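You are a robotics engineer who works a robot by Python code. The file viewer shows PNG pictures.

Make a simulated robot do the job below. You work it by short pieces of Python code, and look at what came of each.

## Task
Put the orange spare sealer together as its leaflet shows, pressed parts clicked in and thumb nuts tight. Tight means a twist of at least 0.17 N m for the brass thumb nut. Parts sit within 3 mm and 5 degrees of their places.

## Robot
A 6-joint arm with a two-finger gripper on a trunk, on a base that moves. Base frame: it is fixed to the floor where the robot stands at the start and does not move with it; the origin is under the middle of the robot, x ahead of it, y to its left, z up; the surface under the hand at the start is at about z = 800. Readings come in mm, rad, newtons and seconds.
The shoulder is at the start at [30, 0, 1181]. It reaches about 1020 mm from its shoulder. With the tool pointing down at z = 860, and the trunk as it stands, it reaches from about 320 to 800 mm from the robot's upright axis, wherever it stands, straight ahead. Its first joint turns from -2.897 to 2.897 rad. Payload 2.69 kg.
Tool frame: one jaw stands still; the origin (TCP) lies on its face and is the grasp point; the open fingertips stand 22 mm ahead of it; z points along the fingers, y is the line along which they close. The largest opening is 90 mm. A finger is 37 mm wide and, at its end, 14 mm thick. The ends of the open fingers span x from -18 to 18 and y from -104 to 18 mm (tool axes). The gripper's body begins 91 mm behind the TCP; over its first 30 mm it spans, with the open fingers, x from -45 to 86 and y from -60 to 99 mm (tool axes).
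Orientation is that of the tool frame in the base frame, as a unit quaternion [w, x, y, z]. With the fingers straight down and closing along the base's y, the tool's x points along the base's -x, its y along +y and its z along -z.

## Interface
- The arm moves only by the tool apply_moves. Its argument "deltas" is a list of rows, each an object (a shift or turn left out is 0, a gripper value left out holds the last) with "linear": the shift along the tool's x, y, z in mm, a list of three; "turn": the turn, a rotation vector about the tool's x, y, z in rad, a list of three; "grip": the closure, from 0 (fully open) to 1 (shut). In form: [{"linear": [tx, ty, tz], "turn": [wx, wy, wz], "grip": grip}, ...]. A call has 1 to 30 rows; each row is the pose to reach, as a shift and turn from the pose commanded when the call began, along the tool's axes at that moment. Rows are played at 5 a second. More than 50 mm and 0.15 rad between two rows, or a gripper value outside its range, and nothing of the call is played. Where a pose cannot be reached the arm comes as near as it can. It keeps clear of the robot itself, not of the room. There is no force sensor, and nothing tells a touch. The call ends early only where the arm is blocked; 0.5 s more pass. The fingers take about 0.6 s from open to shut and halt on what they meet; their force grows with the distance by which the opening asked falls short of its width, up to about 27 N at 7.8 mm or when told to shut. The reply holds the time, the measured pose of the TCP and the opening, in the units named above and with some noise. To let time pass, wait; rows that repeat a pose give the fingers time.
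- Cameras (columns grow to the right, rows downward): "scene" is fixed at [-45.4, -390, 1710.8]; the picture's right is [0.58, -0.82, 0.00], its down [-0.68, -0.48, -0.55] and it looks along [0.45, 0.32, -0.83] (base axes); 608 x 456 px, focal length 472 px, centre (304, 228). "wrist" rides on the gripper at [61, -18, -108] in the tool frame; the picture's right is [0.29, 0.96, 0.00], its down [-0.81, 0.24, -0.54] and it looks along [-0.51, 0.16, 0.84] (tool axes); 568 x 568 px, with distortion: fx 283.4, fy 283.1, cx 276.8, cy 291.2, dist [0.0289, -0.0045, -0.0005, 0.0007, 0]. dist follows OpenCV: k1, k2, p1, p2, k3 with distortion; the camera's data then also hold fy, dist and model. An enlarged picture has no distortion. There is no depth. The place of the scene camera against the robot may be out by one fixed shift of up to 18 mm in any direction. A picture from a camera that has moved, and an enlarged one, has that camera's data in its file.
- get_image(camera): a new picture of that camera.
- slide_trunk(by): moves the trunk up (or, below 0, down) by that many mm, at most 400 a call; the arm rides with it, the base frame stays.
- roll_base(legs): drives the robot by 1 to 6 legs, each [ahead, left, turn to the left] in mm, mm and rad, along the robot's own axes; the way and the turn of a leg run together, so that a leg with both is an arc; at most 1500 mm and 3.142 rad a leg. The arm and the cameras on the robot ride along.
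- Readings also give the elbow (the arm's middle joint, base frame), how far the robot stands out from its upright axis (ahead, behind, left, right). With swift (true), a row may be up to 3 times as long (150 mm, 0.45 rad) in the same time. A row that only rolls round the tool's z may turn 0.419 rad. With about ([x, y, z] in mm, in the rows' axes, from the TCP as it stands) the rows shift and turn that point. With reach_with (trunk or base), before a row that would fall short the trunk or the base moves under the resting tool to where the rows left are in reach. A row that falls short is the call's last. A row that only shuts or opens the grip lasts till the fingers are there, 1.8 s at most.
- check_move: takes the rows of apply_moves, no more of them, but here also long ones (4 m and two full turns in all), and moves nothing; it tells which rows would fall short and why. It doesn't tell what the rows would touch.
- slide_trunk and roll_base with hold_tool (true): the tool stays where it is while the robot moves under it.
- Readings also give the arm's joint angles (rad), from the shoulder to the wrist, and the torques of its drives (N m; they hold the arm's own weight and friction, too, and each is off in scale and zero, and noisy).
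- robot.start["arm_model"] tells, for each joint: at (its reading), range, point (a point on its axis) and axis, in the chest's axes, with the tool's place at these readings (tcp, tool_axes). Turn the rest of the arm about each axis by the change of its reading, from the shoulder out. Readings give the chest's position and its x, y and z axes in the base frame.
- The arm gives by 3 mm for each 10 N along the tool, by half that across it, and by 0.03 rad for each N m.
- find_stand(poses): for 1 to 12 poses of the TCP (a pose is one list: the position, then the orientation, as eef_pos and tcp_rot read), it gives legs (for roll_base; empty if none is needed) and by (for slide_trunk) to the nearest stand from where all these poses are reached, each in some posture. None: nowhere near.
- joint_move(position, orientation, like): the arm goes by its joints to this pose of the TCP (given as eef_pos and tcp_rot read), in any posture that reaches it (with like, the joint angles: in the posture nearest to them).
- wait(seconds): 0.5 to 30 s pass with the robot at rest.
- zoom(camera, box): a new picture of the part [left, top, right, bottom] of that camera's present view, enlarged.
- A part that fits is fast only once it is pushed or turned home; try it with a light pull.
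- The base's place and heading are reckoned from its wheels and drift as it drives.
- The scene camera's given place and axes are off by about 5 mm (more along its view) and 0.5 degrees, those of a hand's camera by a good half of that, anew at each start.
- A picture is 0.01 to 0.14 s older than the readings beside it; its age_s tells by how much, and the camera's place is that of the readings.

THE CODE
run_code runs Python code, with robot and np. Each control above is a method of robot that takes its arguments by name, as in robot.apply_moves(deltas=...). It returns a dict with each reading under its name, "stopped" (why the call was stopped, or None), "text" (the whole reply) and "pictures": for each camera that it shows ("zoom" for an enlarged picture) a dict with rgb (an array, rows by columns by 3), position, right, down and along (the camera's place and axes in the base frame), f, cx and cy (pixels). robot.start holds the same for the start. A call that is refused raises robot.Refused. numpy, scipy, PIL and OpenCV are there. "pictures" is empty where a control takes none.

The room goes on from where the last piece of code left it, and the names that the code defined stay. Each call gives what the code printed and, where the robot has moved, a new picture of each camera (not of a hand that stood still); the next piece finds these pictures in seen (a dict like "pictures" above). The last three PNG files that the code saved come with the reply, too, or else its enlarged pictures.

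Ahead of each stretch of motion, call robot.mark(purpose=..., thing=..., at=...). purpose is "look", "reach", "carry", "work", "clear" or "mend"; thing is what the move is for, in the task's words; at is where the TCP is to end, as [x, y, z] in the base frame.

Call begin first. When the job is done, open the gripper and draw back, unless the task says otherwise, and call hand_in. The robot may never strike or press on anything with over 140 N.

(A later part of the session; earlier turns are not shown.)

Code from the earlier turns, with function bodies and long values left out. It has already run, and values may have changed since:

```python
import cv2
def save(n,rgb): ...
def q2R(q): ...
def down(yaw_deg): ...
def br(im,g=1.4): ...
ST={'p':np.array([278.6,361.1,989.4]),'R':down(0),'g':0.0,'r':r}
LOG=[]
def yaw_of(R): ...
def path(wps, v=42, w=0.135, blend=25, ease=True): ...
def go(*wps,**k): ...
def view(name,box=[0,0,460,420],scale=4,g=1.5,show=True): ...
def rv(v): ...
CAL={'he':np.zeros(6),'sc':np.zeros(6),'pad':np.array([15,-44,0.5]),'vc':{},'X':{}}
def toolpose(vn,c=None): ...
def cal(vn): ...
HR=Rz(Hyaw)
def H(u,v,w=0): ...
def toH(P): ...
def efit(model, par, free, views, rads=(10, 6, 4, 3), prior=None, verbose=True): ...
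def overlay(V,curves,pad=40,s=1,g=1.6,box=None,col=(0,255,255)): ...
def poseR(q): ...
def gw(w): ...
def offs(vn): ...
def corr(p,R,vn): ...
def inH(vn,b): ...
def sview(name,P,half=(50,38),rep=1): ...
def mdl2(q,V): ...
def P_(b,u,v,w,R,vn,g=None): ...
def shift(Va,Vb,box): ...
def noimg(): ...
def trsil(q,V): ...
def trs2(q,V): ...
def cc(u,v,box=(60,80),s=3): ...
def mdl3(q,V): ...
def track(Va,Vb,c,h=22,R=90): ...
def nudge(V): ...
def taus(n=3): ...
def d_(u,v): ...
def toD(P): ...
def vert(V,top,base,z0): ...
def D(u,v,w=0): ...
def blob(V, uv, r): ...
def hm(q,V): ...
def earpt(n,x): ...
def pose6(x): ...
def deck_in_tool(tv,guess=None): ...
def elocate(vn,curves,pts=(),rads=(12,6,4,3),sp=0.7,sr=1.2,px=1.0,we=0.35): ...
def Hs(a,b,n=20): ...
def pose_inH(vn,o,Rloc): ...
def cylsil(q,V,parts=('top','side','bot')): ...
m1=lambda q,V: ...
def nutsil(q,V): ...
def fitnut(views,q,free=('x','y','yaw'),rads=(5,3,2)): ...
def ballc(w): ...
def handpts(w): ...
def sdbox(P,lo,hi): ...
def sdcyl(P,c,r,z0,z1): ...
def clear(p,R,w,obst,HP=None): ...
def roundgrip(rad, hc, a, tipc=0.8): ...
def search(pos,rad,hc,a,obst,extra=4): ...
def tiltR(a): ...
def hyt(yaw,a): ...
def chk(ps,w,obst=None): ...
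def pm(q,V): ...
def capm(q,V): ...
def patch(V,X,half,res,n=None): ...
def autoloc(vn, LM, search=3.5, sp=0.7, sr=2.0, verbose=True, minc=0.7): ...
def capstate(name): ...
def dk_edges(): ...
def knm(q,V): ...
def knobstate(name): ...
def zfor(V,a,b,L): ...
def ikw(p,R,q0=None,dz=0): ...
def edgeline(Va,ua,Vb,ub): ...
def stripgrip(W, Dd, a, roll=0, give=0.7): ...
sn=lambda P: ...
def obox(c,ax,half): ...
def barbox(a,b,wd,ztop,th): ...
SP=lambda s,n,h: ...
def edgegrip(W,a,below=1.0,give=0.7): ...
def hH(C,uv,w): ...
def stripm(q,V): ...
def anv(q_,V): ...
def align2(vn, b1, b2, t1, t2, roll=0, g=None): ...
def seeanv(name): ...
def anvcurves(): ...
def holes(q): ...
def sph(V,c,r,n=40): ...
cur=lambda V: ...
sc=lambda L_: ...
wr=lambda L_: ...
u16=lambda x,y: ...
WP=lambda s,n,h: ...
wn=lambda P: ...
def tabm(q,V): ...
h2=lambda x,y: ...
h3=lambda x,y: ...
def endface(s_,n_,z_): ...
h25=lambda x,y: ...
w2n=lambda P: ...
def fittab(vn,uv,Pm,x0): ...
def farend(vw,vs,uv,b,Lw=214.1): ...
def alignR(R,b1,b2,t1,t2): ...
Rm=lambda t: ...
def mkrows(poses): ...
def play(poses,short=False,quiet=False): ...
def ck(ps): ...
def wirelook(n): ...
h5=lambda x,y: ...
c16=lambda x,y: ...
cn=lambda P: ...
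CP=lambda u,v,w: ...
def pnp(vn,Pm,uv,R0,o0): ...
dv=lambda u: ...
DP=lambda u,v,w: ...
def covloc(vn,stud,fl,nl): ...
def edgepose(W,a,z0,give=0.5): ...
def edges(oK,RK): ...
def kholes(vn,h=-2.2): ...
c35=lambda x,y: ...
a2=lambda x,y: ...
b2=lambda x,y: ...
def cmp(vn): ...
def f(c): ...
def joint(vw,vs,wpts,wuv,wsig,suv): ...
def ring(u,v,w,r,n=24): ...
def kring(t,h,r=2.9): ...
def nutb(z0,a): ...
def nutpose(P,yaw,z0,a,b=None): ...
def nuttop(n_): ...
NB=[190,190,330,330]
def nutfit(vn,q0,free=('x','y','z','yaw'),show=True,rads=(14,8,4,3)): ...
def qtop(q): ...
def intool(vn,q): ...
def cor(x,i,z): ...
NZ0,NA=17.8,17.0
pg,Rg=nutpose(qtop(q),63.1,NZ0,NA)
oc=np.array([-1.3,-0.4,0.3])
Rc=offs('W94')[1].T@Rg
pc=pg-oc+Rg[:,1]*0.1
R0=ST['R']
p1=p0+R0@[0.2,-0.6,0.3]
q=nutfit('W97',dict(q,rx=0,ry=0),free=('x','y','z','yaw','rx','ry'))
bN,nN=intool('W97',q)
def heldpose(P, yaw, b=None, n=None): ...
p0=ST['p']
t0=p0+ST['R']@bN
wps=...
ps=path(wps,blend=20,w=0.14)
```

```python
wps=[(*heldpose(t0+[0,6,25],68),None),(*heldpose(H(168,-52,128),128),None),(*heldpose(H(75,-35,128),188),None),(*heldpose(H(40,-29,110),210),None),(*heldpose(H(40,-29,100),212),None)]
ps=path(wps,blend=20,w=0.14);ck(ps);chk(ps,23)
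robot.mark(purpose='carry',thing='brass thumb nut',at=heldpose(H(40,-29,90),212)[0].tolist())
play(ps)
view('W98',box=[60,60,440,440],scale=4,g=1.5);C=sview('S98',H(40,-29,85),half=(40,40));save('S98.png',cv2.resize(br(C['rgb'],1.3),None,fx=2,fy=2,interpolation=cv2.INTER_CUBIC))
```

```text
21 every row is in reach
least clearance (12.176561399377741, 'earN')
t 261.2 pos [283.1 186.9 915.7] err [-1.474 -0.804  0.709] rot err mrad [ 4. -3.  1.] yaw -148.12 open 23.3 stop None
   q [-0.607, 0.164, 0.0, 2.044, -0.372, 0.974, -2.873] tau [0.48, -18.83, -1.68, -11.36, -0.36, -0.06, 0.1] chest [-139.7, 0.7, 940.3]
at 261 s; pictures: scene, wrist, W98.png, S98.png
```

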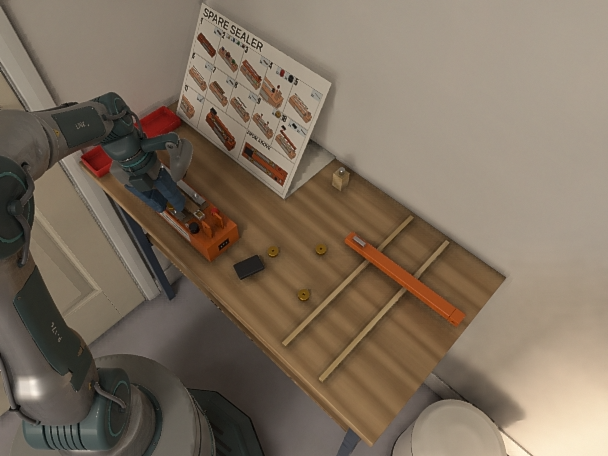

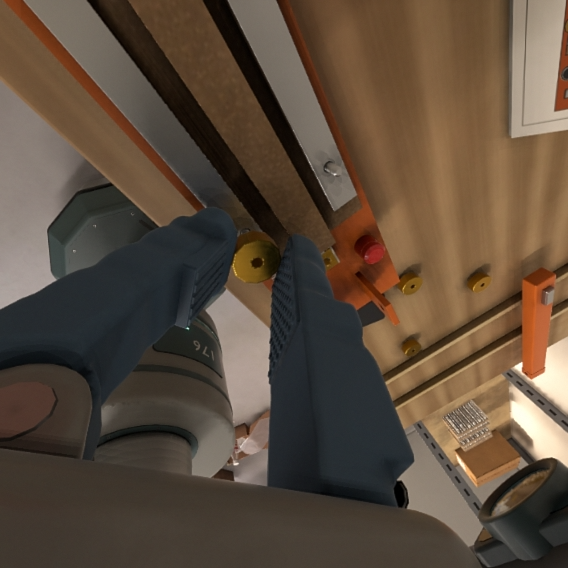

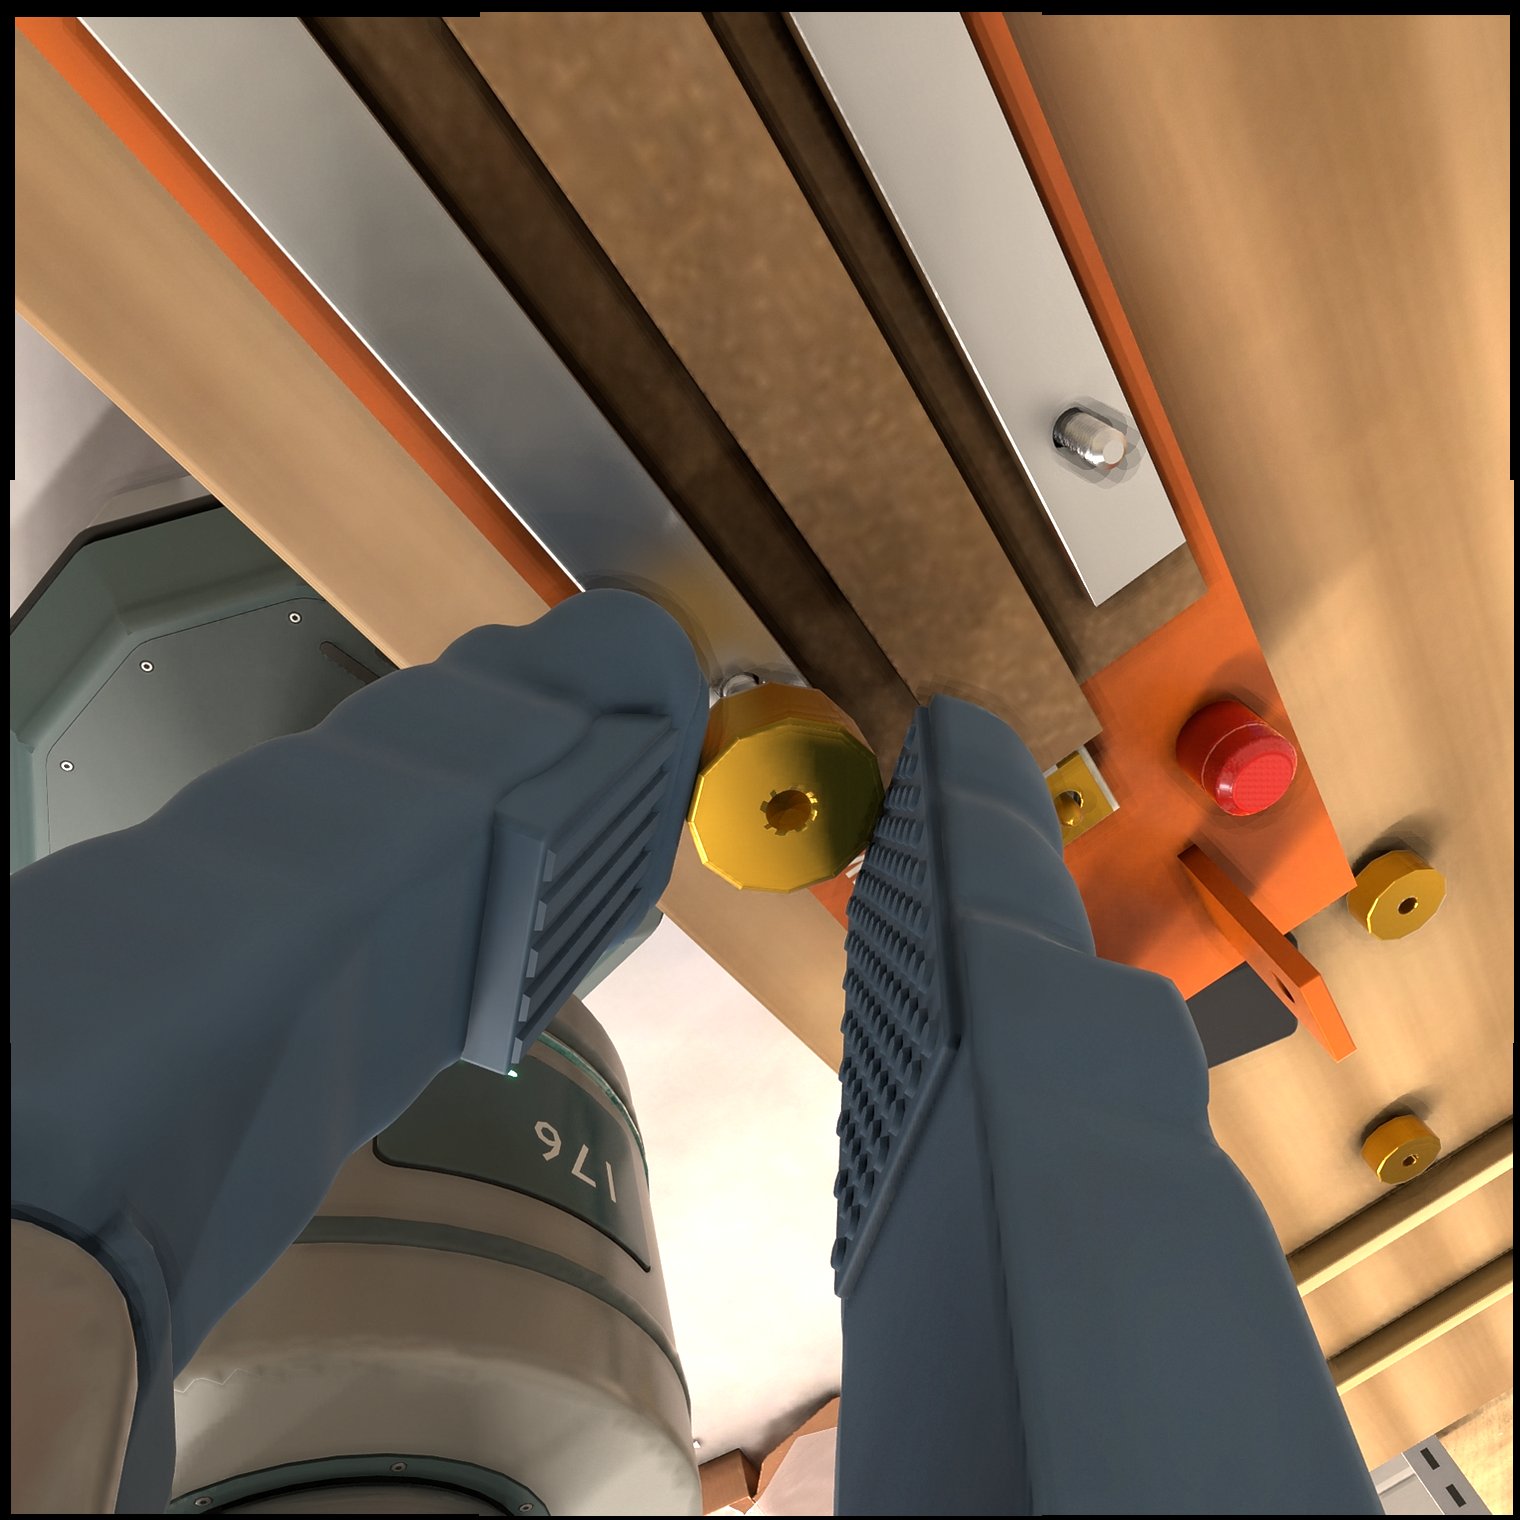

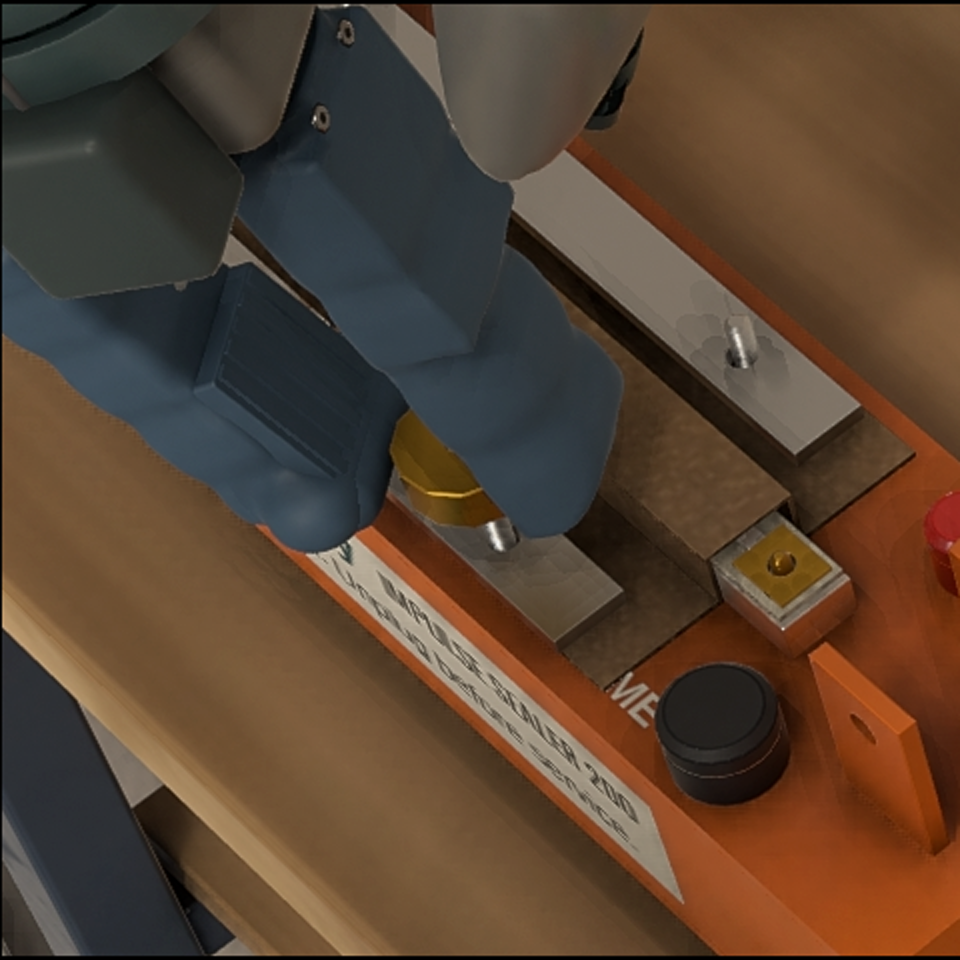

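```python
TM=dict(nv=0,nr=0,nu=0,fv=0,fr=0,fu=0,ct=68.8,hv=0.5,hw=10.2,ht=77.6,hr=0)
def line(a,b,n=14): return np.array([H(*(np.array(a)*(1-t)+np.array(b)*t)) for t in np.linspace(0.04,0.96,n)])
def cpt(m,s,u,dv):
    k_='n' if s<0 else 'f';return np.array([u+m[k_+'u'],29*s+dv+m[k_+'v']+m[k_+'r']*(u+20)/100,m['ct']])
def topcurves(m,V=None,u0=-105,u1=65):
    out=[]
    for s in (-1,1):
        for dv in (-8,8): out.append(line(cpt(m,s,u0,dv),cpt(m,s,u1,dv),24))
        for u in (-105,65): out.append(line(cpt(m,s,u,-7),cpt(m,s,u,7),6))
    for s in (-1,1): out.append(line([-118,m['hv']+s*m['hw']-m['hr'],m['ht']],[77,m['hv']+s*m['hw']+m['hr'],m['ht']],24))
    return out
C=cal('W98');S=cal('S92')
save('a.png',overlay(C,topcurves(TM)+[ring(40,29,79,1.65,10),ring(40,-29,68.8,3.1,12),ring(40,29,68.8,3.1,12)],s=1,g=1.5,box=[0,0,1400,1000]))
S2=dict(S);S2['cx']+=0.8;S2['cy']-=1.5
save('b.png',overlay(S2,topcurves(TM),s=3,g=1.5,box=[120,70,600,500]))
```

```text
at 261 s; pictures: a.png, b.png
```

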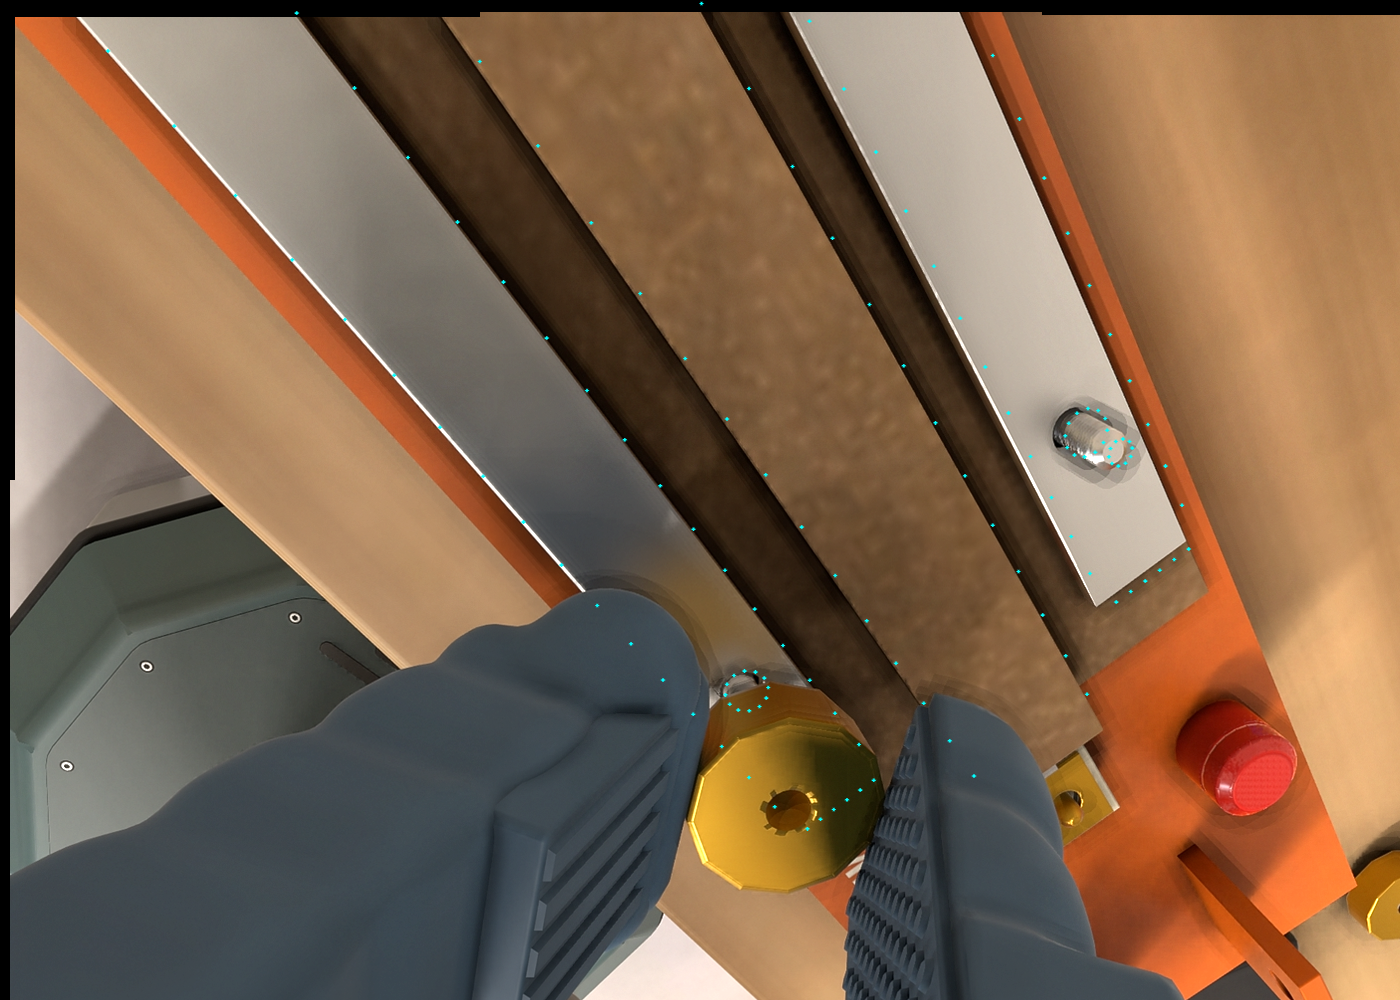

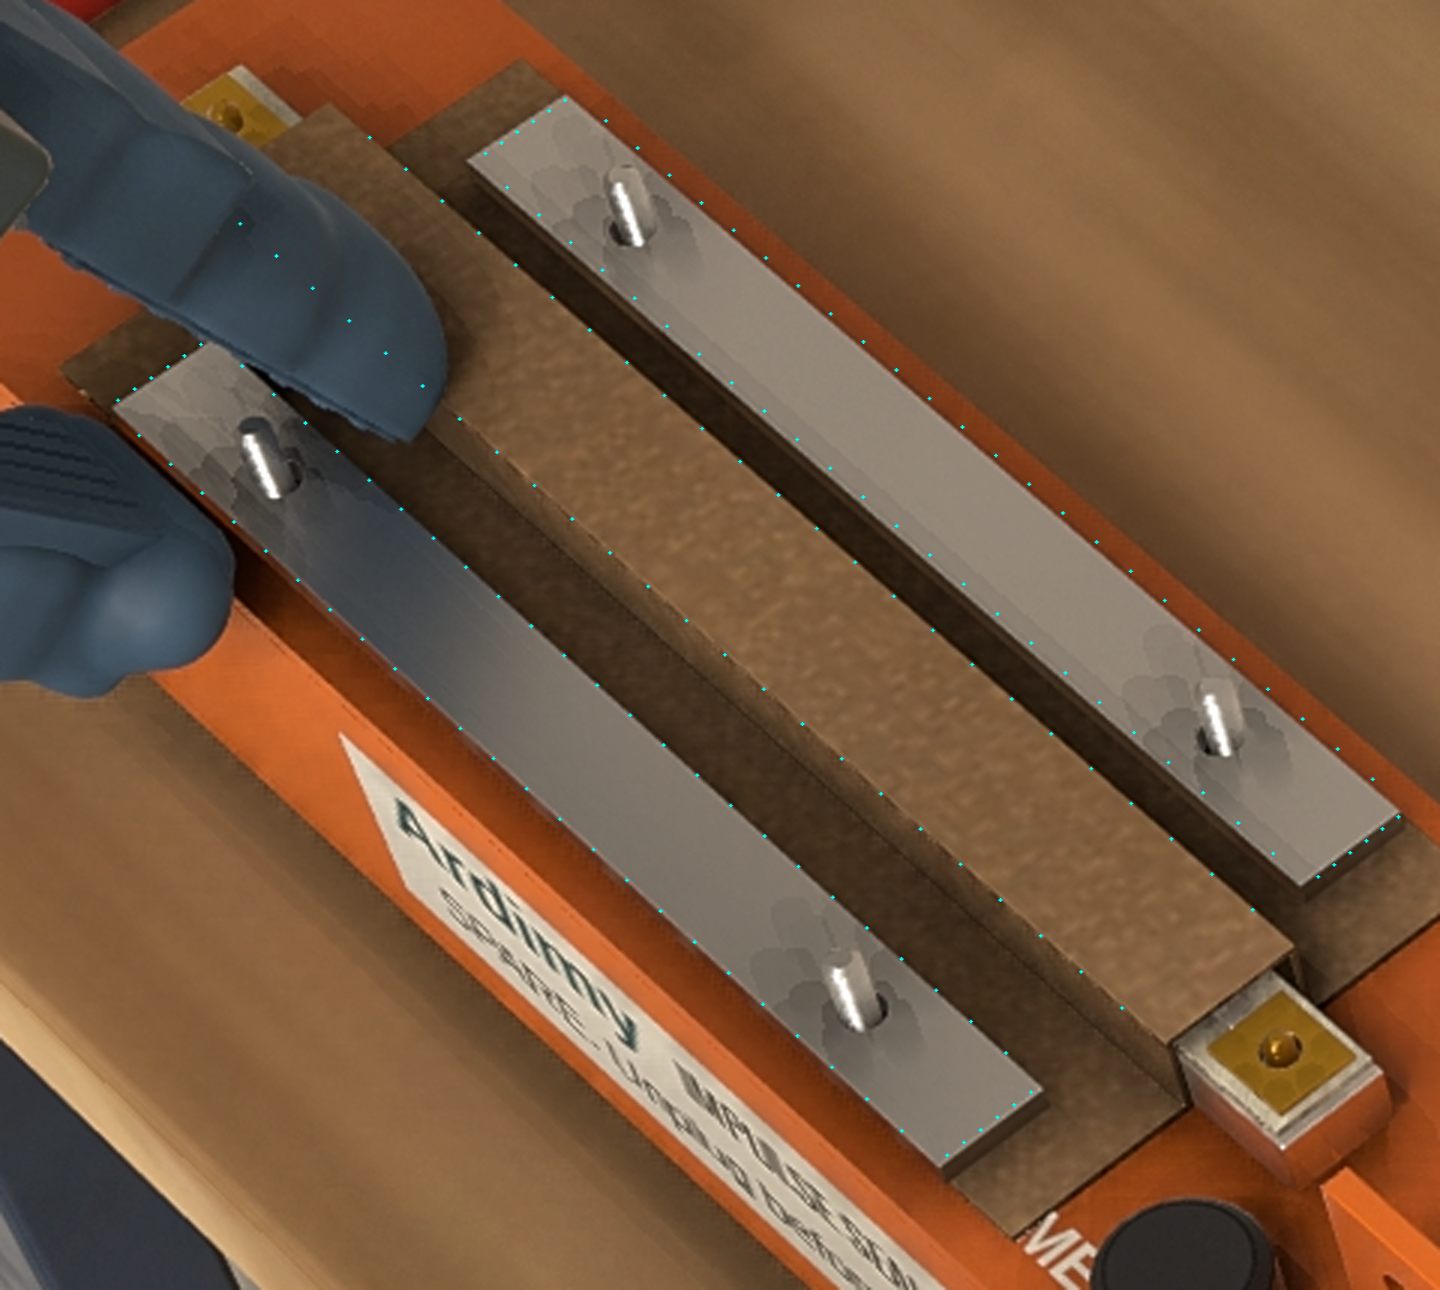

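```python
def soff(S):
    S2={k_:v_ for k_,v_ in S.items()};S2['cx']=S['cx']+0.8;S2['cy']=S['cy']-1.5;return S2
S2=soff(cal('S92'))
mod=lambda m,V:topcurves(m)
TM=efit(mod,TM,['nv','nr','nu','fv','fr','fu','hv','hw','hr'],[S2],rads=(3,2,2))
elocate('W98',topcurves(TM),[(H(40,29,79),(1113.5,452)),(H(104,29.6,79.3),(1262,785))],sp=1.2,sr=2.5)
C=cal('W98')
qh=dict(q);p_,R_=toolpose('W98');t_=p_+R_@bN;qh.update(x=t_[0],y=t_[1],z=t_[2]-10,yaw=212,rx=0,ry=0)
qh=efit(nutsil,qh,['x','y','z','yaw','rx','ry'],[C],rads=(6,4,3));b2,n2=intool('W98',qh)
print('top',toH(qtop(qh)).round(2),'hub',toH(qtop(qh)-poseR(qh)[:,2]*14).round(2))
S=soff(cal('S98'));qs=efit(nutsil,qh,['x','y'],[S],rads=(3,2));print('scene',toH(qtop(qs)).round(2))
save('a.png',overlay(C,topcurves(TM)+[ring(40,29,79,1.65,10),ring(40,-29,68.8,2.5,12)]+nutsil(qh,C),s=2,g=1.5,box=[560,350,1350,950]))
save('b.png',overlay(S,nutsil(qh,S),s=8,g=1.8,box=[180,180,290,290]))
```

```text
{'nv': -0.06, 'nr': -0.24, 'nu': 0.79, 'fv': -0.9, 'fr': -0.0, 'fu': -0.52, 'hv': 0.58, 'hw': 10.31, 'hr': 0.09} n 160 med px 0.38
view corr [ 0.626 -0.36   1.023 -0.272  4.121  2.318] edges px [-0.2, 1.6, None, 1.9, 0.2, 1.4, None, 0.6, -0.9, -0.1] pts [[0.1, -0.3], [2.3, -7.2]]
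{'x': 280.32, 'y': 193.86, 'z': 889.97, 'yaw': 211.58, 'rx': 0.01, 'ry': 0.73} n 57 med px 0.23
top centre in tool [  0.61 -11.64  13.78] pad edge z 17.29 gap 0.17 axis [-0.008  0.299 -0.954] flat off -0.4
top [ 40.76 -30.35 100.94] hub [ 40.65 -30.21  86.94]
{'x': 280.33, 'y': 193.99} n 15 med px 0.48
scene [ 40.63 -30.35 100.94]
at 261 s; pictures: a.png, b.png
```

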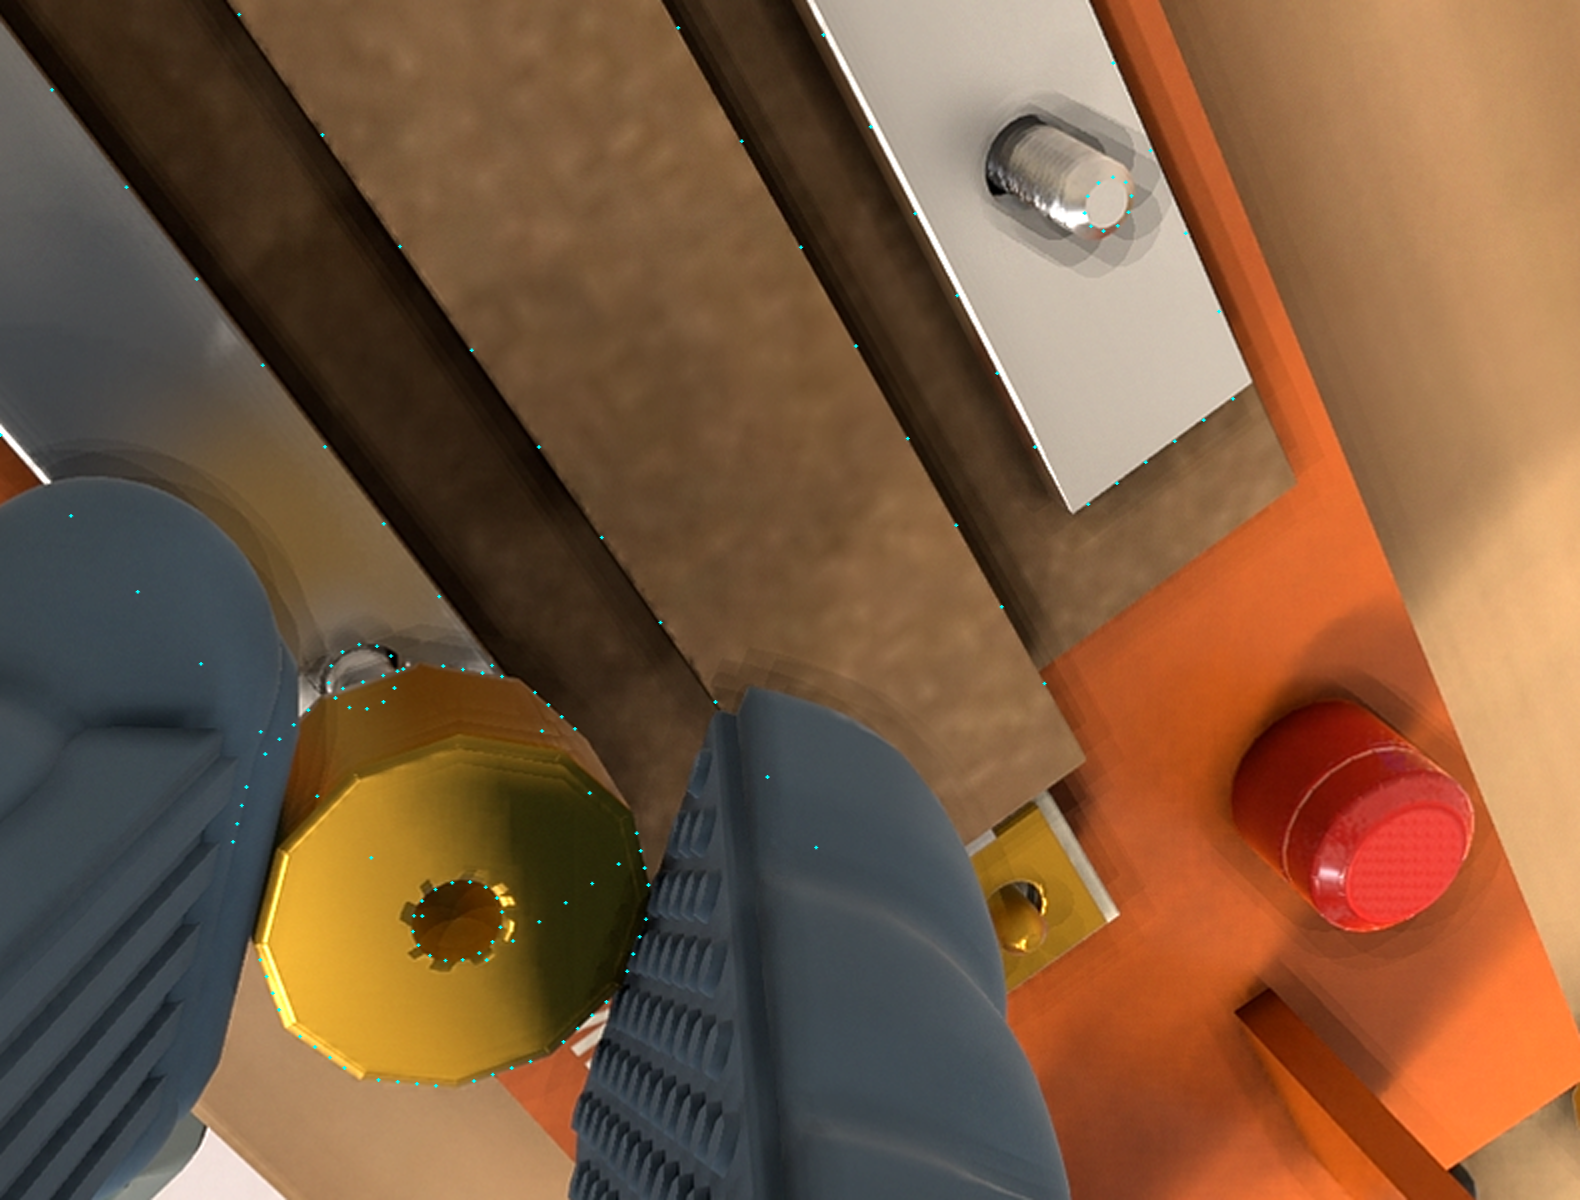

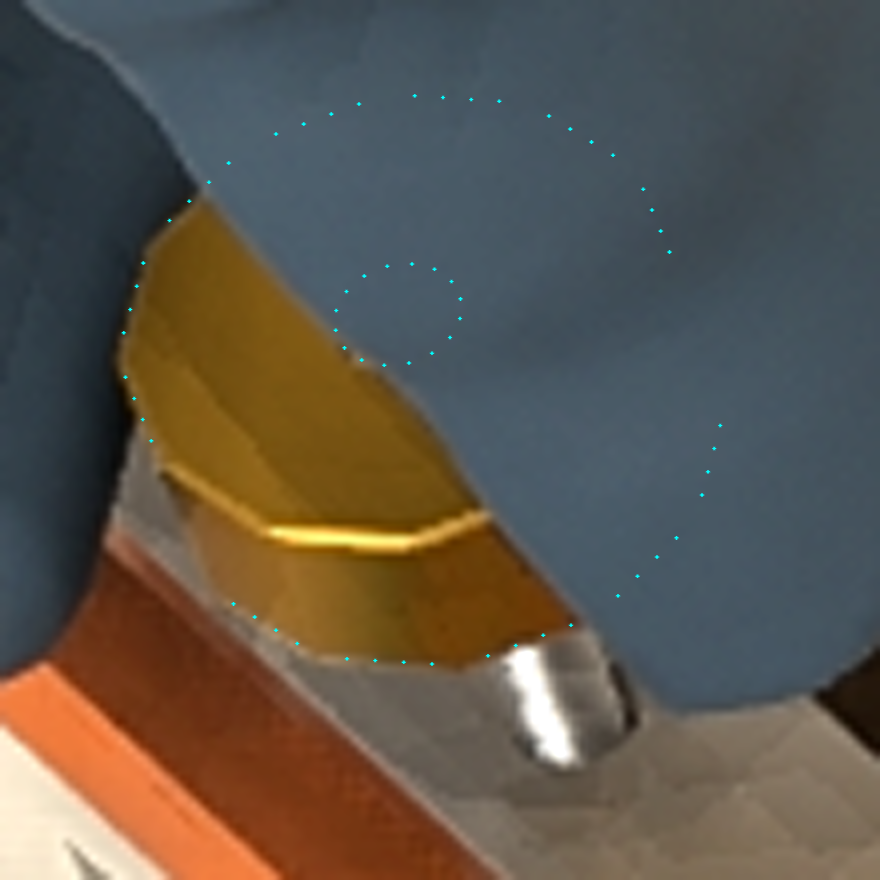

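```python
bN=(bN+2*b2)/3;nN=(nN+n2)/2;nN/=np.linalg.norm(nN)
r=robot.get_image(camera='scene');print([k_ for k_ in r if k_!='pictures'])
def ncmd(st,wt,yaw,vn,g=None):
    p_,R_=heldpose(H(*st,wt),yaw);return (*corr(p_,R_,vn),g)
st=(40,-29)
go(ncmd(st,96,212,'W98'),ncmd(st,90,212,'W98'),v=3.5,blend=1)
def look(vn,st,box=[60,60,440,440],pts=(),show=True,extra=None,rads=(12,6,4,3)):
    view(vn,box=box,scale=4,show=False)
    if extra in CAL['vc']: CAL['vc'][vn]=CAL['vc'][extra].copy()
    elocate(vn,topcurves(TM),pts,sp=1.2,sr=2.5,rads=rads)
    C=cal(vn);p_,R_=toolpose(vn);t_=p_+R_@bN
    qh=efit(nutsil,dict(x=t_[0],y=t_[1],z=t_[2]-10,h=10,r=12,yaw=yaw_of(R_),rx=0,ry=0),['x','y','z','yaw','rx','ry'],[C],rads=(10,6,4,3))
    b,n=intool(vn,qh);print('top',toH(qtop(qh)).round(2),'by grip',inH(vn,bN).round(2))
    if show: save('a.png',overlay(C,topcurves(TM)+[ring(*s_,79,1.65,10) for s_ in STUDS if s_!=st]+nutsil(qh,C),s=1,g=1.5,box=[0,0,1520,1520]))
    return qh,b,n
STUDS=[(40,-29),(40,29),(-80,-29),(-80,29)]
qh,b2,n2=look('W99',st,extra='W98');print(taus(2))
```

```text
['stopped', 'text', 'taken']
t 262.5 pos [285.5 187.8 906. ] err [-0.528 -0.409  2.162] rot err mrad [2. 1. 2.] yaw -147.91 open 23.3 stop None
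   q [-0.607, 0.187, 0.0, 2.047, -0.377, 0.958, -2.866] tau [0.62, -19.53, -1.7, -10.99, -0.45, -0.01, 0.13] chest [-139.6, 0.8, 940.3]
view corr [-0.442  0.416 -0.696  0.2    1.088 -0.014] edges px [-0.3, 1.1, None, -1.8, -0.3, 1.1, None, 0.6, -0.4, -1.1] pts []
{'x': 281.42, 'y': 194.48, 'z': 879.07, 'yaw': -148.57, 'rx': -0.51, 'ry': 0.48} n 57 med px 0.27
top centre in tool [  0.83 -11.67  13.42] pad edge z 16.93 gap 0.19 axis [-0.011  0.309 -0.951] flat off -0.6
top [ 40.04 -29.26  90.04] by grip [ 40.13 -29.3   89.93]
[  0.865 -18.84   -1.36  -11.475  -0.38    0.015   0.03 ]
at 264 s; pictures: scene, wrist, a.png
```

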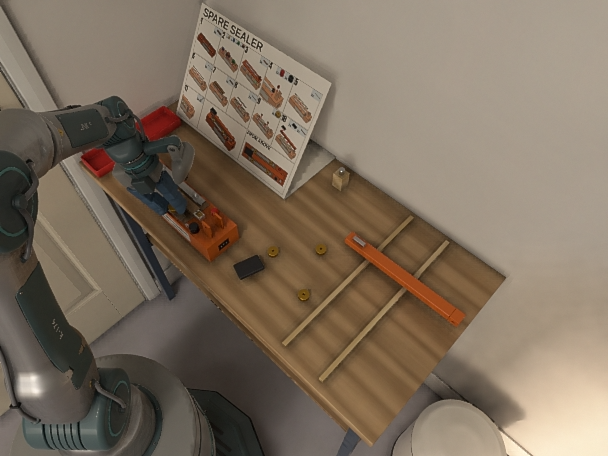

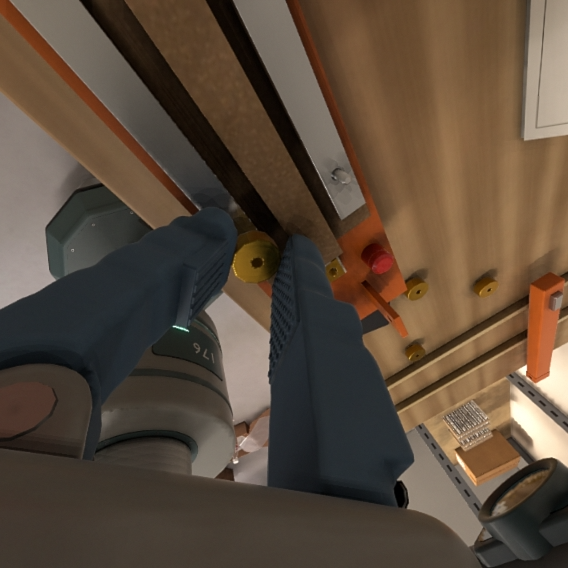

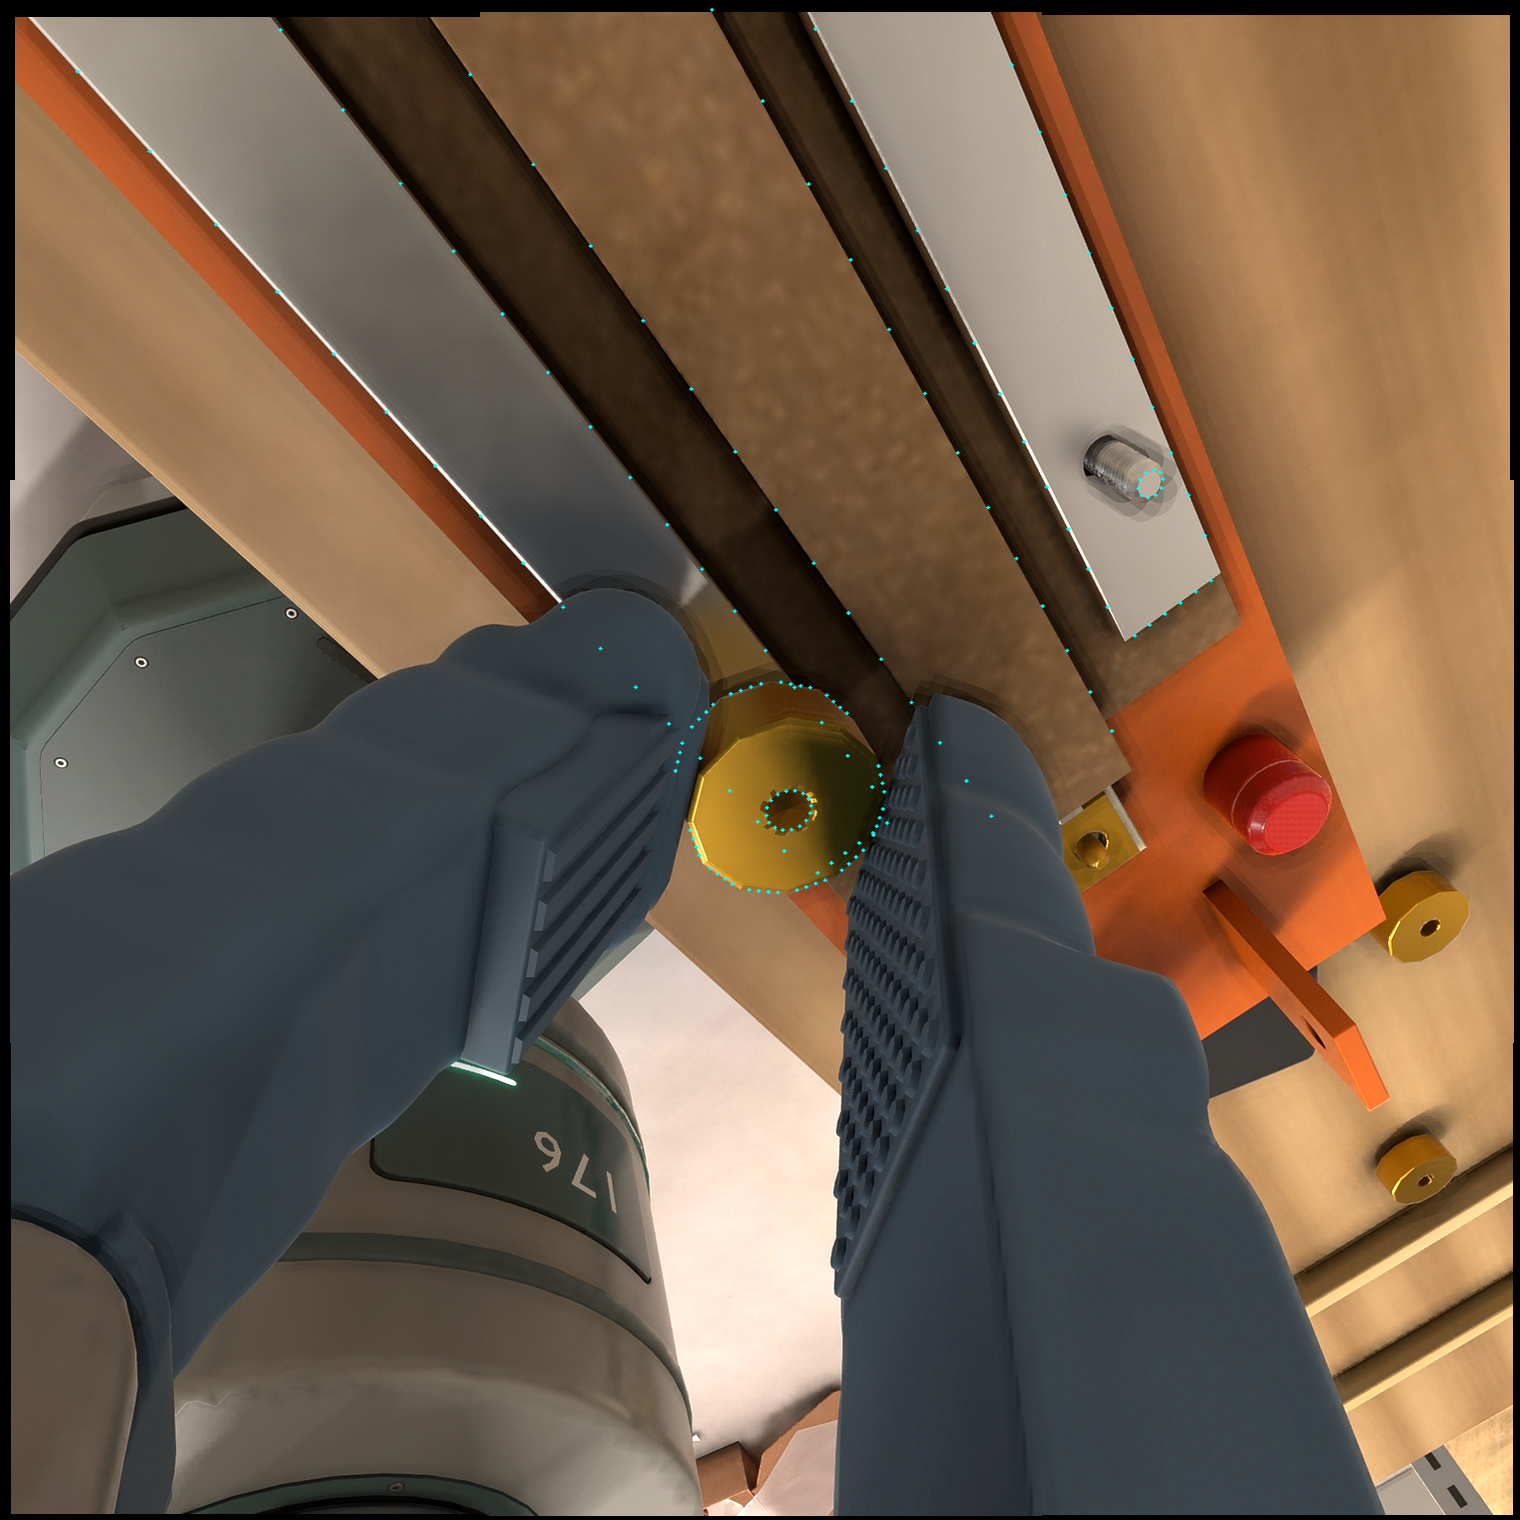

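```python
robot.mark(purpose='work',thing='brass thumb nut',at=heldpose(H(40,-29,86),212)[0].tolist())
go(ncmd(st,86,212,'W99'),v=2.5)
qh,b2,n2=look('W100',st,extra='W99');print(taus(2))
```

```text
t 264.5 pos [285.3 188.6 902.1] err [-1.042  0.309  2.192] rot err mrad [-0. -1.  2.] yaw -147.92 open 22.7 stop None
   q [-0.607, 0.192, 0.0, 2.049, -0.38, 0.951, -2.862] tau [1.88, -16.46, -1.2, -10.33, -0.65, -0.18, 0.04] chest [-140.0, 0.9, 940.3]
view corr [-0.591  0.169  0.136  0.326  3.955 -0.383] edges px [-0.5, 1.6, None, 0.6, -0.3, 1.0, None, -0.5, -0.3, -1.1] pts []
{'x': 281.55, 'y': 194.94, 'z': 875.66, 'yaw': -148.46, 'rx': -0.11, 'ry': 0.48} n 57 med px 0.21
top centre in tool [  0.79 -11.71  13.83] pad edge z 17.33 gap 0.23 axis [-0.013  0.303 -0.953] flat off -0.5
top [ 39.51 -29.23  86.63] by grip [ 39.51 -29.3   86.92]
[  1.76  -17.405  -1.67  -10.765  -0.74   -0.17    0.105]
at 266 s; pictures: scene, wrist, a.png
```

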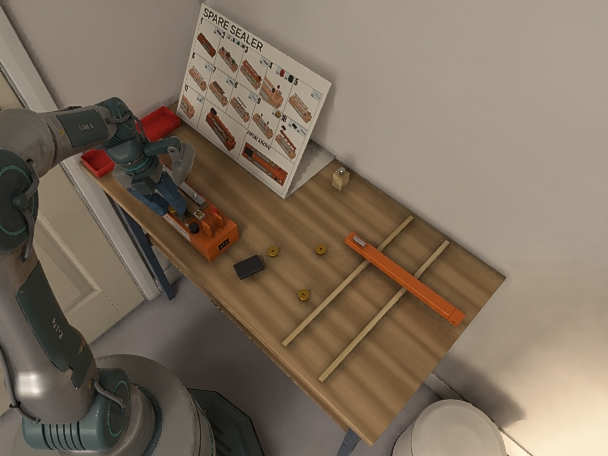

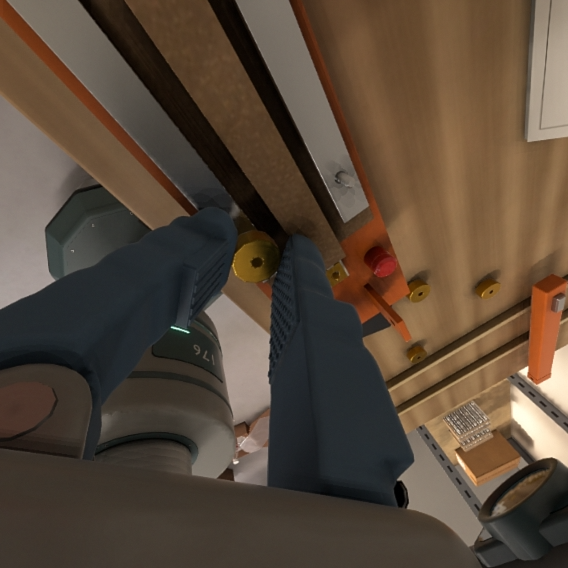

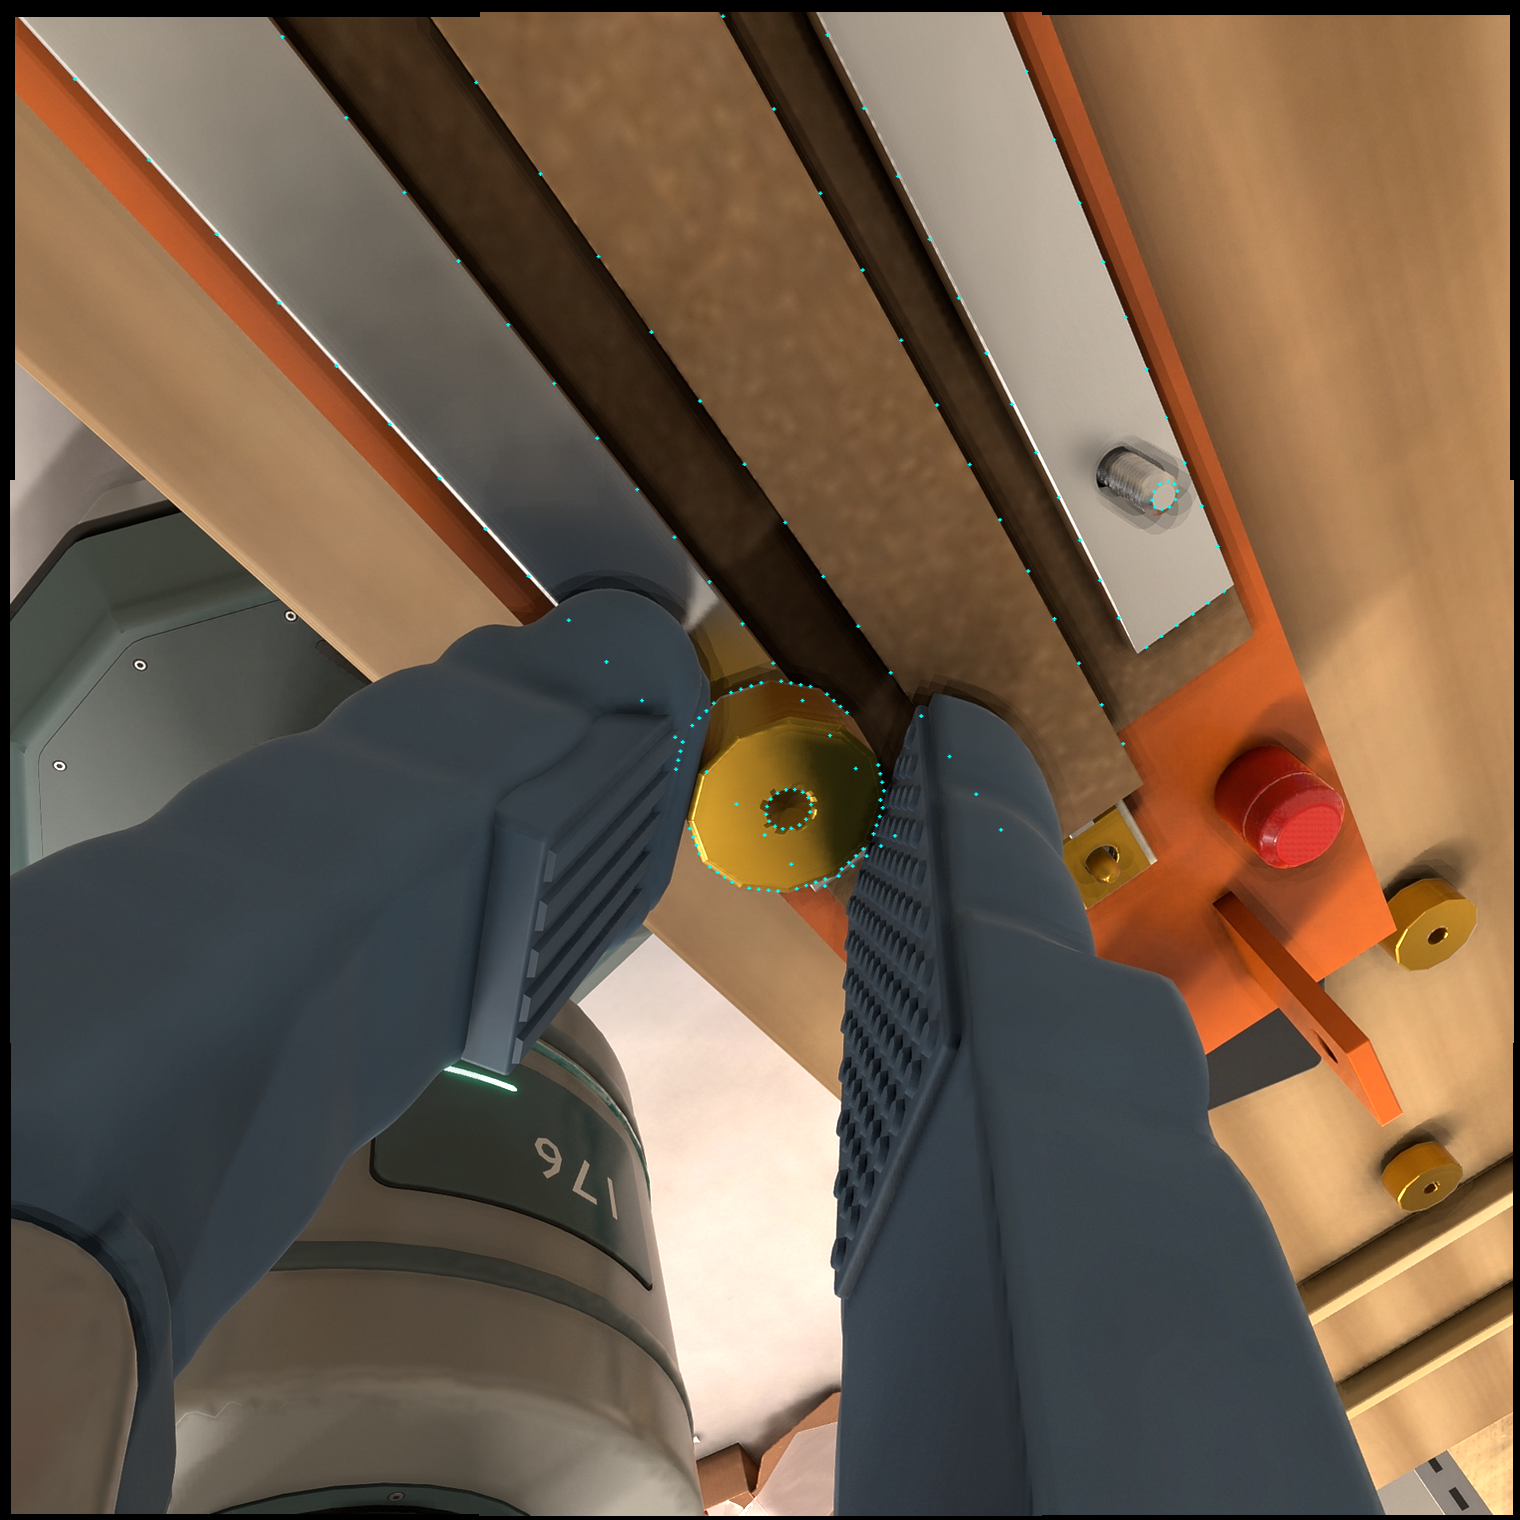

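```python
print(len(LOG))
AM=robot.start['arm_model'];IDX=[0,1,3,4,5,6]
def frames(q):
    R=np.eye(3);t=np.zeros(3);ax=[];pt=[];Rs=[]
    for j in IDX:
        a=R@np.array(AM['axis'][j]);a/=np.linalg.norm(a);o=R@np.array(AM['point'][j])+t
        Rj=rv(a*(q[j]-AM['at'][j]));R=Rj@R;t=Rj@(t-o)+o
        ax.append(a);pt.append(o);Rs.append(R)
    return np.array(ax),np.array(pt),Rs,R@np.array(AM['tcp'])+t
def gfeat(q,j):
    ax,pt,Rs,tcp=frames(q);f=[1.0];z=np.array([0,0,1.])
    for i in range(j,6):
        for k_ in range(3): f.append(ax[j]@np.cross(Rs[i][:,k_],z))
    return np.array(f)
Q=np.array([d['joint angles'] for *_,d in LOG if 'joint angles' in d]);TA=np.array([d['joint torques'] for *_,d in LOG if 'joint angles' in d])[:,IDX]
GM=[]
for j in range(6):
    A=np.array([gfeat(q_,j) for q_ in Q]);y=TA[:,j];w_=np.ones(len(y))
    for it in range(12):
        x=np.linalg.solve((A*w_[:,None]).T@A+1e-3*np.eye(A.shape[1]),(A*w_[:,None]).T@y);e=y-A@x;s_=1.48*np.median(np.abs(e));w_=1/(1+(e/(2*s_))**2)
    GM.append(x);print(j,'sd %.3f'%s_,np.round(x[0],3))
GS=np.array([0.25,0.45,0.25,0.08,0.06,0.035])
def resid(r): return np.array(r['joint torques'])[IDX]-np.array([gfeat(r['joint angles'],j)@GM[j] for j in range(6)])
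def wrench(rs,b):
    # force on the hand at tool point b (base axes) and the twist about the vertical, from the readings rs
    e=np.mean([resid(r) for r in rs],0);r=rs[-1];ax,pt,Rs,tcp=frames(r['joint angles']);P=tcp+q2R(r['tcp_rot'])@b
    J=np.array([np.r_[np.cross(a,(P-o)/1000),a] for a,o in zip(ax,pt)])
    x=np.linalg.lstsq(np.vstack([-J/GS[:,None],np.diag([0,0,0,1/0.08,1/0.08,0])]),np.r_[e/GS,np.zeros(6)],rcond=None)[0]
    return HR.T@x[:3],x[5],e
for *_,d in LOG[-4:]: print([np.round(a,2) for a in wrench([d],bN)])
print([np.round(a,2) for a in wrench([ST['r']],bN)])
```

```text
143
0 sd 0.358 0.665
1 sd 0.937 1.054
2 sd 0.527 -3.814
3 sd 0.099 0.066
4 sd 0.077 0.583
5 sd 0.043 0.084
[array([-0.48,  0.38,  0.21]), np.float64(0.03), array([ 0.19,  0.19,  0.19, -0.09,  0.07,  0.04])]
[array([ 0.19,  0.37, -0.61]), np.float64(0.01), array([-0.22, -0.62,  0.01,  0.03, -0.01,  0.02])]
[array([-0.22,  0.14, -0.46]), np.float64(0.03), array([-0.08, -0.79,  0.22, -0.07,  0.03,  0.05])]
[array([-1.29, -2.49,  4.6 ]), np.float64(-0.04), array([ 1.18,  2.39,  0.84, -0.28, -0.14, -0.04])]
[array([-1.07, -2.17,  3.08]), np.float64(0.02), array([ 0.78,  1.42,  0.6 , -0.36, -0.12,  0.04])]
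at 266 s; pictures: none, as the robot has not moved
```

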